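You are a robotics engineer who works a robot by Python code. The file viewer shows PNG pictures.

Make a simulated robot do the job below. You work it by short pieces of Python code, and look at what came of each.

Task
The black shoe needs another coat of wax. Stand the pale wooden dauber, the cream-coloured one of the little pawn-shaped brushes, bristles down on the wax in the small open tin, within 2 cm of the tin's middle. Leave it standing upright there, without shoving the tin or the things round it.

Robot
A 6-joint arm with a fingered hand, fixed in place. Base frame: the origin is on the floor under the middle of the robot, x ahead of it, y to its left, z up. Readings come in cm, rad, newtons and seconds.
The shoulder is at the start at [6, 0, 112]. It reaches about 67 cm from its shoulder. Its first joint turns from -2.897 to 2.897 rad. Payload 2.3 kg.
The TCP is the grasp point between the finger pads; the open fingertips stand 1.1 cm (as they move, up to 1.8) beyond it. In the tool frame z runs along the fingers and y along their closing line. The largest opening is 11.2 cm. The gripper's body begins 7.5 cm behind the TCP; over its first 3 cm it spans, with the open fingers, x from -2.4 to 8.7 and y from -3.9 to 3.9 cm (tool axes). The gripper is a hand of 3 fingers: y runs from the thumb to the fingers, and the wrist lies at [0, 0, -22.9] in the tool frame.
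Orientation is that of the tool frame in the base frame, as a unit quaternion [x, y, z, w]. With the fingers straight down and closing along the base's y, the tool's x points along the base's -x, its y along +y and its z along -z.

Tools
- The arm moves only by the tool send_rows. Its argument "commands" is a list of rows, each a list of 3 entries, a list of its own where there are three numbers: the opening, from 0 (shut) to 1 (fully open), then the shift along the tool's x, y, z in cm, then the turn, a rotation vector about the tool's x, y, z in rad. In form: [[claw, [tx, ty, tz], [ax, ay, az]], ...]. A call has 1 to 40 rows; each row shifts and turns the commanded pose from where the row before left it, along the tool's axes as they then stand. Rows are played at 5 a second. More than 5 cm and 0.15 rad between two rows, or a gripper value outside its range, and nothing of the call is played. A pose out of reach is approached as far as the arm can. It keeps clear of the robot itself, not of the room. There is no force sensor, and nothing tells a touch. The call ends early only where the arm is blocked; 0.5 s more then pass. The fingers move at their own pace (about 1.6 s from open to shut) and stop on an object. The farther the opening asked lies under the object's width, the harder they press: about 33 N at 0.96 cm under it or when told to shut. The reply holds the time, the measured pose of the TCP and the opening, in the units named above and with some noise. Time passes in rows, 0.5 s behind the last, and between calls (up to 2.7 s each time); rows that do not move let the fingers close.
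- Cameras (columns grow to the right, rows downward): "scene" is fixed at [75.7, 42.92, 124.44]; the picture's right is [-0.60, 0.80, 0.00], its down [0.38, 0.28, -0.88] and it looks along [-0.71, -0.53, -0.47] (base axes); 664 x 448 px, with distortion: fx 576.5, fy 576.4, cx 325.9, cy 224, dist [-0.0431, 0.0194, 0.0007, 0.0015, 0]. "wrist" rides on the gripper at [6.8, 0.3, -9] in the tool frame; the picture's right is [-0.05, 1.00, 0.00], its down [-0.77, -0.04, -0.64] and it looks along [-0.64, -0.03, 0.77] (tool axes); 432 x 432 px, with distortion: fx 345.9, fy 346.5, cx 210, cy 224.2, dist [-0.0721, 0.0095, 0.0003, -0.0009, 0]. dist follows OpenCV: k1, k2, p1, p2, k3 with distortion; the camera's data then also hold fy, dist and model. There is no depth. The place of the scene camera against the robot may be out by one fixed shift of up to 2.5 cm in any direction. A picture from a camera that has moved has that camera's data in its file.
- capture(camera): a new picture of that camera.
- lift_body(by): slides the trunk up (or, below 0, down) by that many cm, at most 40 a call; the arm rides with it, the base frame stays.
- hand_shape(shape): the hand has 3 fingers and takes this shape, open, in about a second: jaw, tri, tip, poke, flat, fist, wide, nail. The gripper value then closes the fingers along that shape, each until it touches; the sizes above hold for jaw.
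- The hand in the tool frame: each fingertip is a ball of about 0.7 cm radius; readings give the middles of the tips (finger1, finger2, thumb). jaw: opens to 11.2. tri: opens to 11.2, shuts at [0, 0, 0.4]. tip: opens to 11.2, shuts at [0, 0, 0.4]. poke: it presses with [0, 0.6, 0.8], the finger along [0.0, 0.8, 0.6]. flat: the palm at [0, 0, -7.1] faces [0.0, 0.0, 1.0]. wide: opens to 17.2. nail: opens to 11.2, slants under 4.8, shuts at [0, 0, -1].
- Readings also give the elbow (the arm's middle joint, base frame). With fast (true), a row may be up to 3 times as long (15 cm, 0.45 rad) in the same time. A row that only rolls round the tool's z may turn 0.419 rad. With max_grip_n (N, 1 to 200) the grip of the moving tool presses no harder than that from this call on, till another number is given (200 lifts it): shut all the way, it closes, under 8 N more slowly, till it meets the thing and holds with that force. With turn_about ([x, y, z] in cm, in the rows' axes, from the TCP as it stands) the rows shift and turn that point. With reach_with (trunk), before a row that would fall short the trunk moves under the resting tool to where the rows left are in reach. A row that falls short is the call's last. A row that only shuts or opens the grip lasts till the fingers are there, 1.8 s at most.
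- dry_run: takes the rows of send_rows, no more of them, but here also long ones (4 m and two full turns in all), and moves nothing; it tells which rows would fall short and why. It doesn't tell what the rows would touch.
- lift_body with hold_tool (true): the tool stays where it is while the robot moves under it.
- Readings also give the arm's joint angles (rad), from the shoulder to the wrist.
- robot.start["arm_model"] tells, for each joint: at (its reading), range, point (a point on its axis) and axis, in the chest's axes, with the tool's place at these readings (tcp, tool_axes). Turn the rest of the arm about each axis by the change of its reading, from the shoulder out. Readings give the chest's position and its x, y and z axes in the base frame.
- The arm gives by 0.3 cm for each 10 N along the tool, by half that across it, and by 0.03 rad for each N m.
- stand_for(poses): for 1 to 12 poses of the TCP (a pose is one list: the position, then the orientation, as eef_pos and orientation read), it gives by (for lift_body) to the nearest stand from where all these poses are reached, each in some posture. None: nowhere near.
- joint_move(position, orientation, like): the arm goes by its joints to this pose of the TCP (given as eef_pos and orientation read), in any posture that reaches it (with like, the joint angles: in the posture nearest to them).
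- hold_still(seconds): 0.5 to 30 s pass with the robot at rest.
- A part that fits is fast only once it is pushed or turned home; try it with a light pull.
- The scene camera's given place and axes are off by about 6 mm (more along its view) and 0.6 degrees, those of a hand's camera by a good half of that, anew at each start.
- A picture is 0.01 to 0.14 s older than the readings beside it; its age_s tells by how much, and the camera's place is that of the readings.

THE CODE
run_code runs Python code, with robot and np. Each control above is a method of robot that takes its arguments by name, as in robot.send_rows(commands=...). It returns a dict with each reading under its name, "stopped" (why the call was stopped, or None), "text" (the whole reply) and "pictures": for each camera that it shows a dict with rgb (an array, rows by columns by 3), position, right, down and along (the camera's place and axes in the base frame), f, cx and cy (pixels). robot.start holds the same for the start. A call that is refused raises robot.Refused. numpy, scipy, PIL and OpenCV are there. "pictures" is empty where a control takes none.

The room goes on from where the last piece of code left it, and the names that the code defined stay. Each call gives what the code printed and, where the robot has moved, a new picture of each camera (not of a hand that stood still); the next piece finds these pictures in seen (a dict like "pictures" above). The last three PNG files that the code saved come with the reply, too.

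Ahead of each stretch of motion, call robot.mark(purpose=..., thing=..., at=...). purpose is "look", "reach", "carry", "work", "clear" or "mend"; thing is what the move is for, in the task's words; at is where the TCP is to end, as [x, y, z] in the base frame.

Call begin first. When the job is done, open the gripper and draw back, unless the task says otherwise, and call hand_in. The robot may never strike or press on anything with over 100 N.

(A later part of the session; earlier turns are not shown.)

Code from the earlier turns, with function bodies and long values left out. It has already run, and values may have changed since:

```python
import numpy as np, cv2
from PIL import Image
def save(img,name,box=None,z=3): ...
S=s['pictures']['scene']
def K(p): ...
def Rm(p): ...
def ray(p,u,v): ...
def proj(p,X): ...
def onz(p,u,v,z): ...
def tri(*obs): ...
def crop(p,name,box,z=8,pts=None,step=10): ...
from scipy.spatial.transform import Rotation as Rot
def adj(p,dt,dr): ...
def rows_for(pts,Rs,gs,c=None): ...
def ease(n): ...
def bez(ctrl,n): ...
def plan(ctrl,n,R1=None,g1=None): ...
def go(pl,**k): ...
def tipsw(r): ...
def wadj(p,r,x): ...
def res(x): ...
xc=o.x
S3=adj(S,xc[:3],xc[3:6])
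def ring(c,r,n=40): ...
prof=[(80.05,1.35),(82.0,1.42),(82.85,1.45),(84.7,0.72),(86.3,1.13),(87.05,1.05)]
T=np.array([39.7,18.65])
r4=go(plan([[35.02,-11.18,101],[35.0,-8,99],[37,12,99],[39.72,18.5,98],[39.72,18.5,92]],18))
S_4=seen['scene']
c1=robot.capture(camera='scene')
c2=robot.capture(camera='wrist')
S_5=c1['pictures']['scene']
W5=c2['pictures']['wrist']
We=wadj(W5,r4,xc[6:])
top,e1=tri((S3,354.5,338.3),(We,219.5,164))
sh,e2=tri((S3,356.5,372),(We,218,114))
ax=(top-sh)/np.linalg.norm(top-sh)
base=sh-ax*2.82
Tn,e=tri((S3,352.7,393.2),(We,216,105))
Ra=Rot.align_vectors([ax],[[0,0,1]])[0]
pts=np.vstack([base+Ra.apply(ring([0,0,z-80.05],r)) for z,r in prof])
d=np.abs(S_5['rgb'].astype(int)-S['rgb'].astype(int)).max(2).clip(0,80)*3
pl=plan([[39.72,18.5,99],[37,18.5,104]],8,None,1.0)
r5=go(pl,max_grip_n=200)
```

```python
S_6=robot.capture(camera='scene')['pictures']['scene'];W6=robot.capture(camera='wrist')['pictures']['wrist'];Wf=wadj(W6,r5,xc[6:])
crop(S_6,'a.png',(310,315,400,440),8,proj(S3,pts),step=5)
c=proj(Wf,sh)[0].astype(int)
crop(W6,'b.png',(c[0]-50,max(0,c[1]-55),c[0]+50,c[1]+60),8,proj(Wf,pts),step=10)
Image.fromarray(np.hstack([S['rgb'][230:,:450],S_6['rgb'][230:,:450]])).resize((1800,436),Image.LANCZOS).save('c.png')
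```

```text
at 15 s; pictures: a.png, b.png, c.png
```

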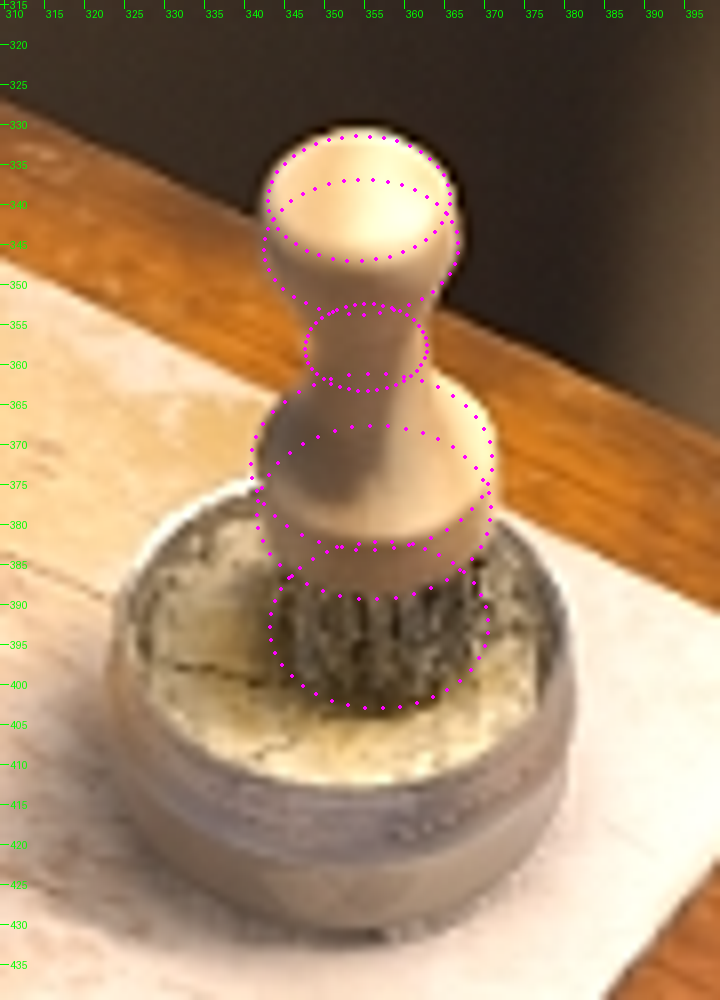

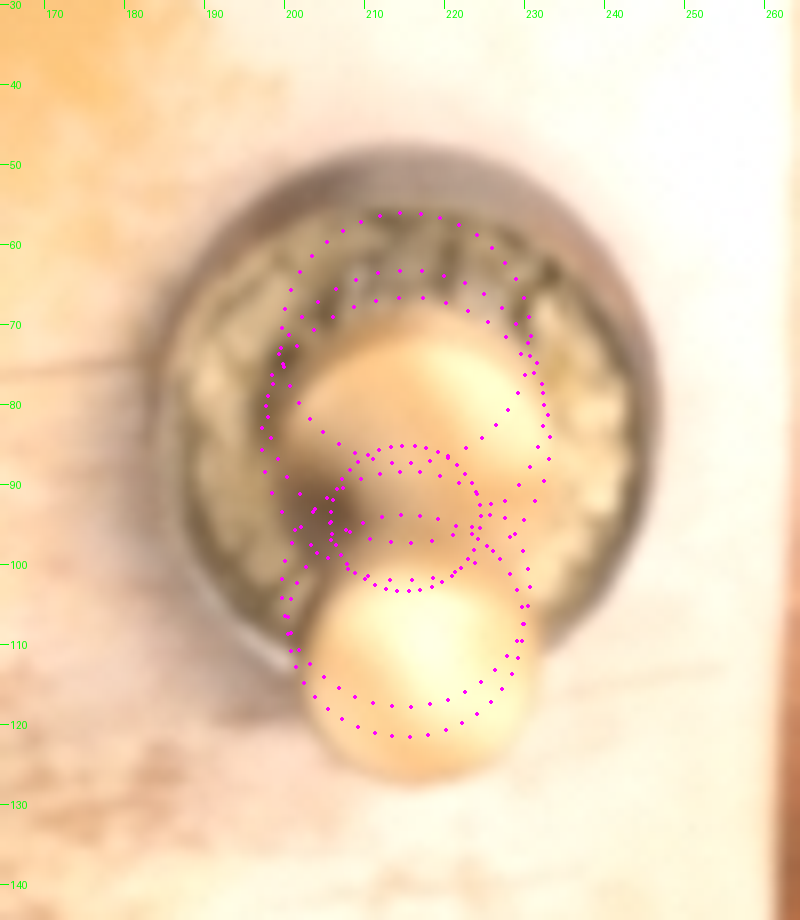

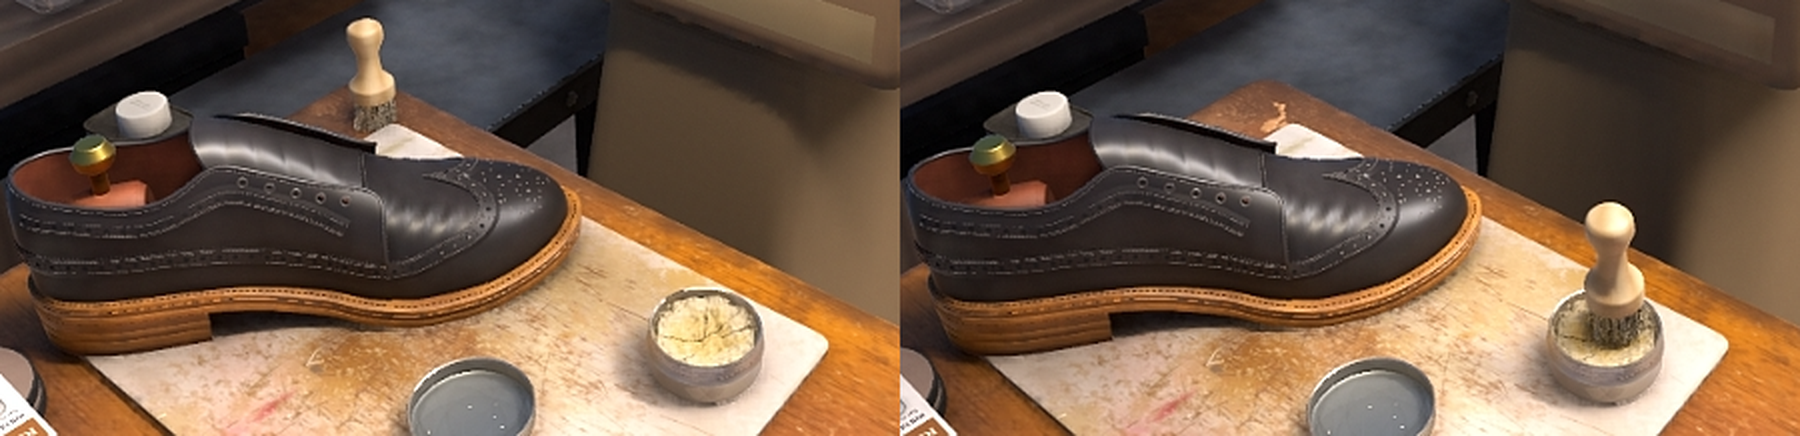

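```python
top,e1=tri((S3,354.5,338.5),(Wf,216.7,113));sh,e2=tri((S3,356.5,371.5),(Wf,216.2,87))
ax=(top-sh)/np.linalg.norm(top-sh);base=sh-ax*2.82
Tn,e=tri((S3,352.7,393.2),(Wf,215,85))
print(top.round(2),sh.round(2),base.round(2),Tn.round(2),e1,e2,e)
print('tilt',np.degrees(np.arccos(ax[2])),'offset',np.linalg.norm((base-Tn)[:2]))
def g(p): return cv2.Canny(cv2.cvtColor(p['rgb'],cv2.COLOR_RGB2GRAY)[325:440,315:390],60,140)
save(np.dstack([g(S_4),g(S_6),g(S_6)]),'a.png',None,6)
```

```text
[39.76 18.65 89.42] [39.31 18.69 85.12] [39.02 18.71 82.32] [39.88 18.63 82.74] [0.03, 0.03] [0.03, 0.03] [0.07, 0.07]
tilt 5.995114106270615 offset 0.8630529252761554
at 15 s; pictures: a.png
```

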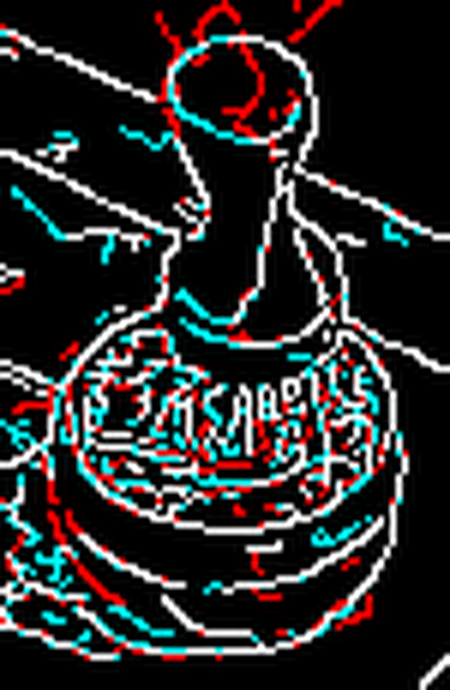

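Request:
hand_in()

```text
Handed in.
```

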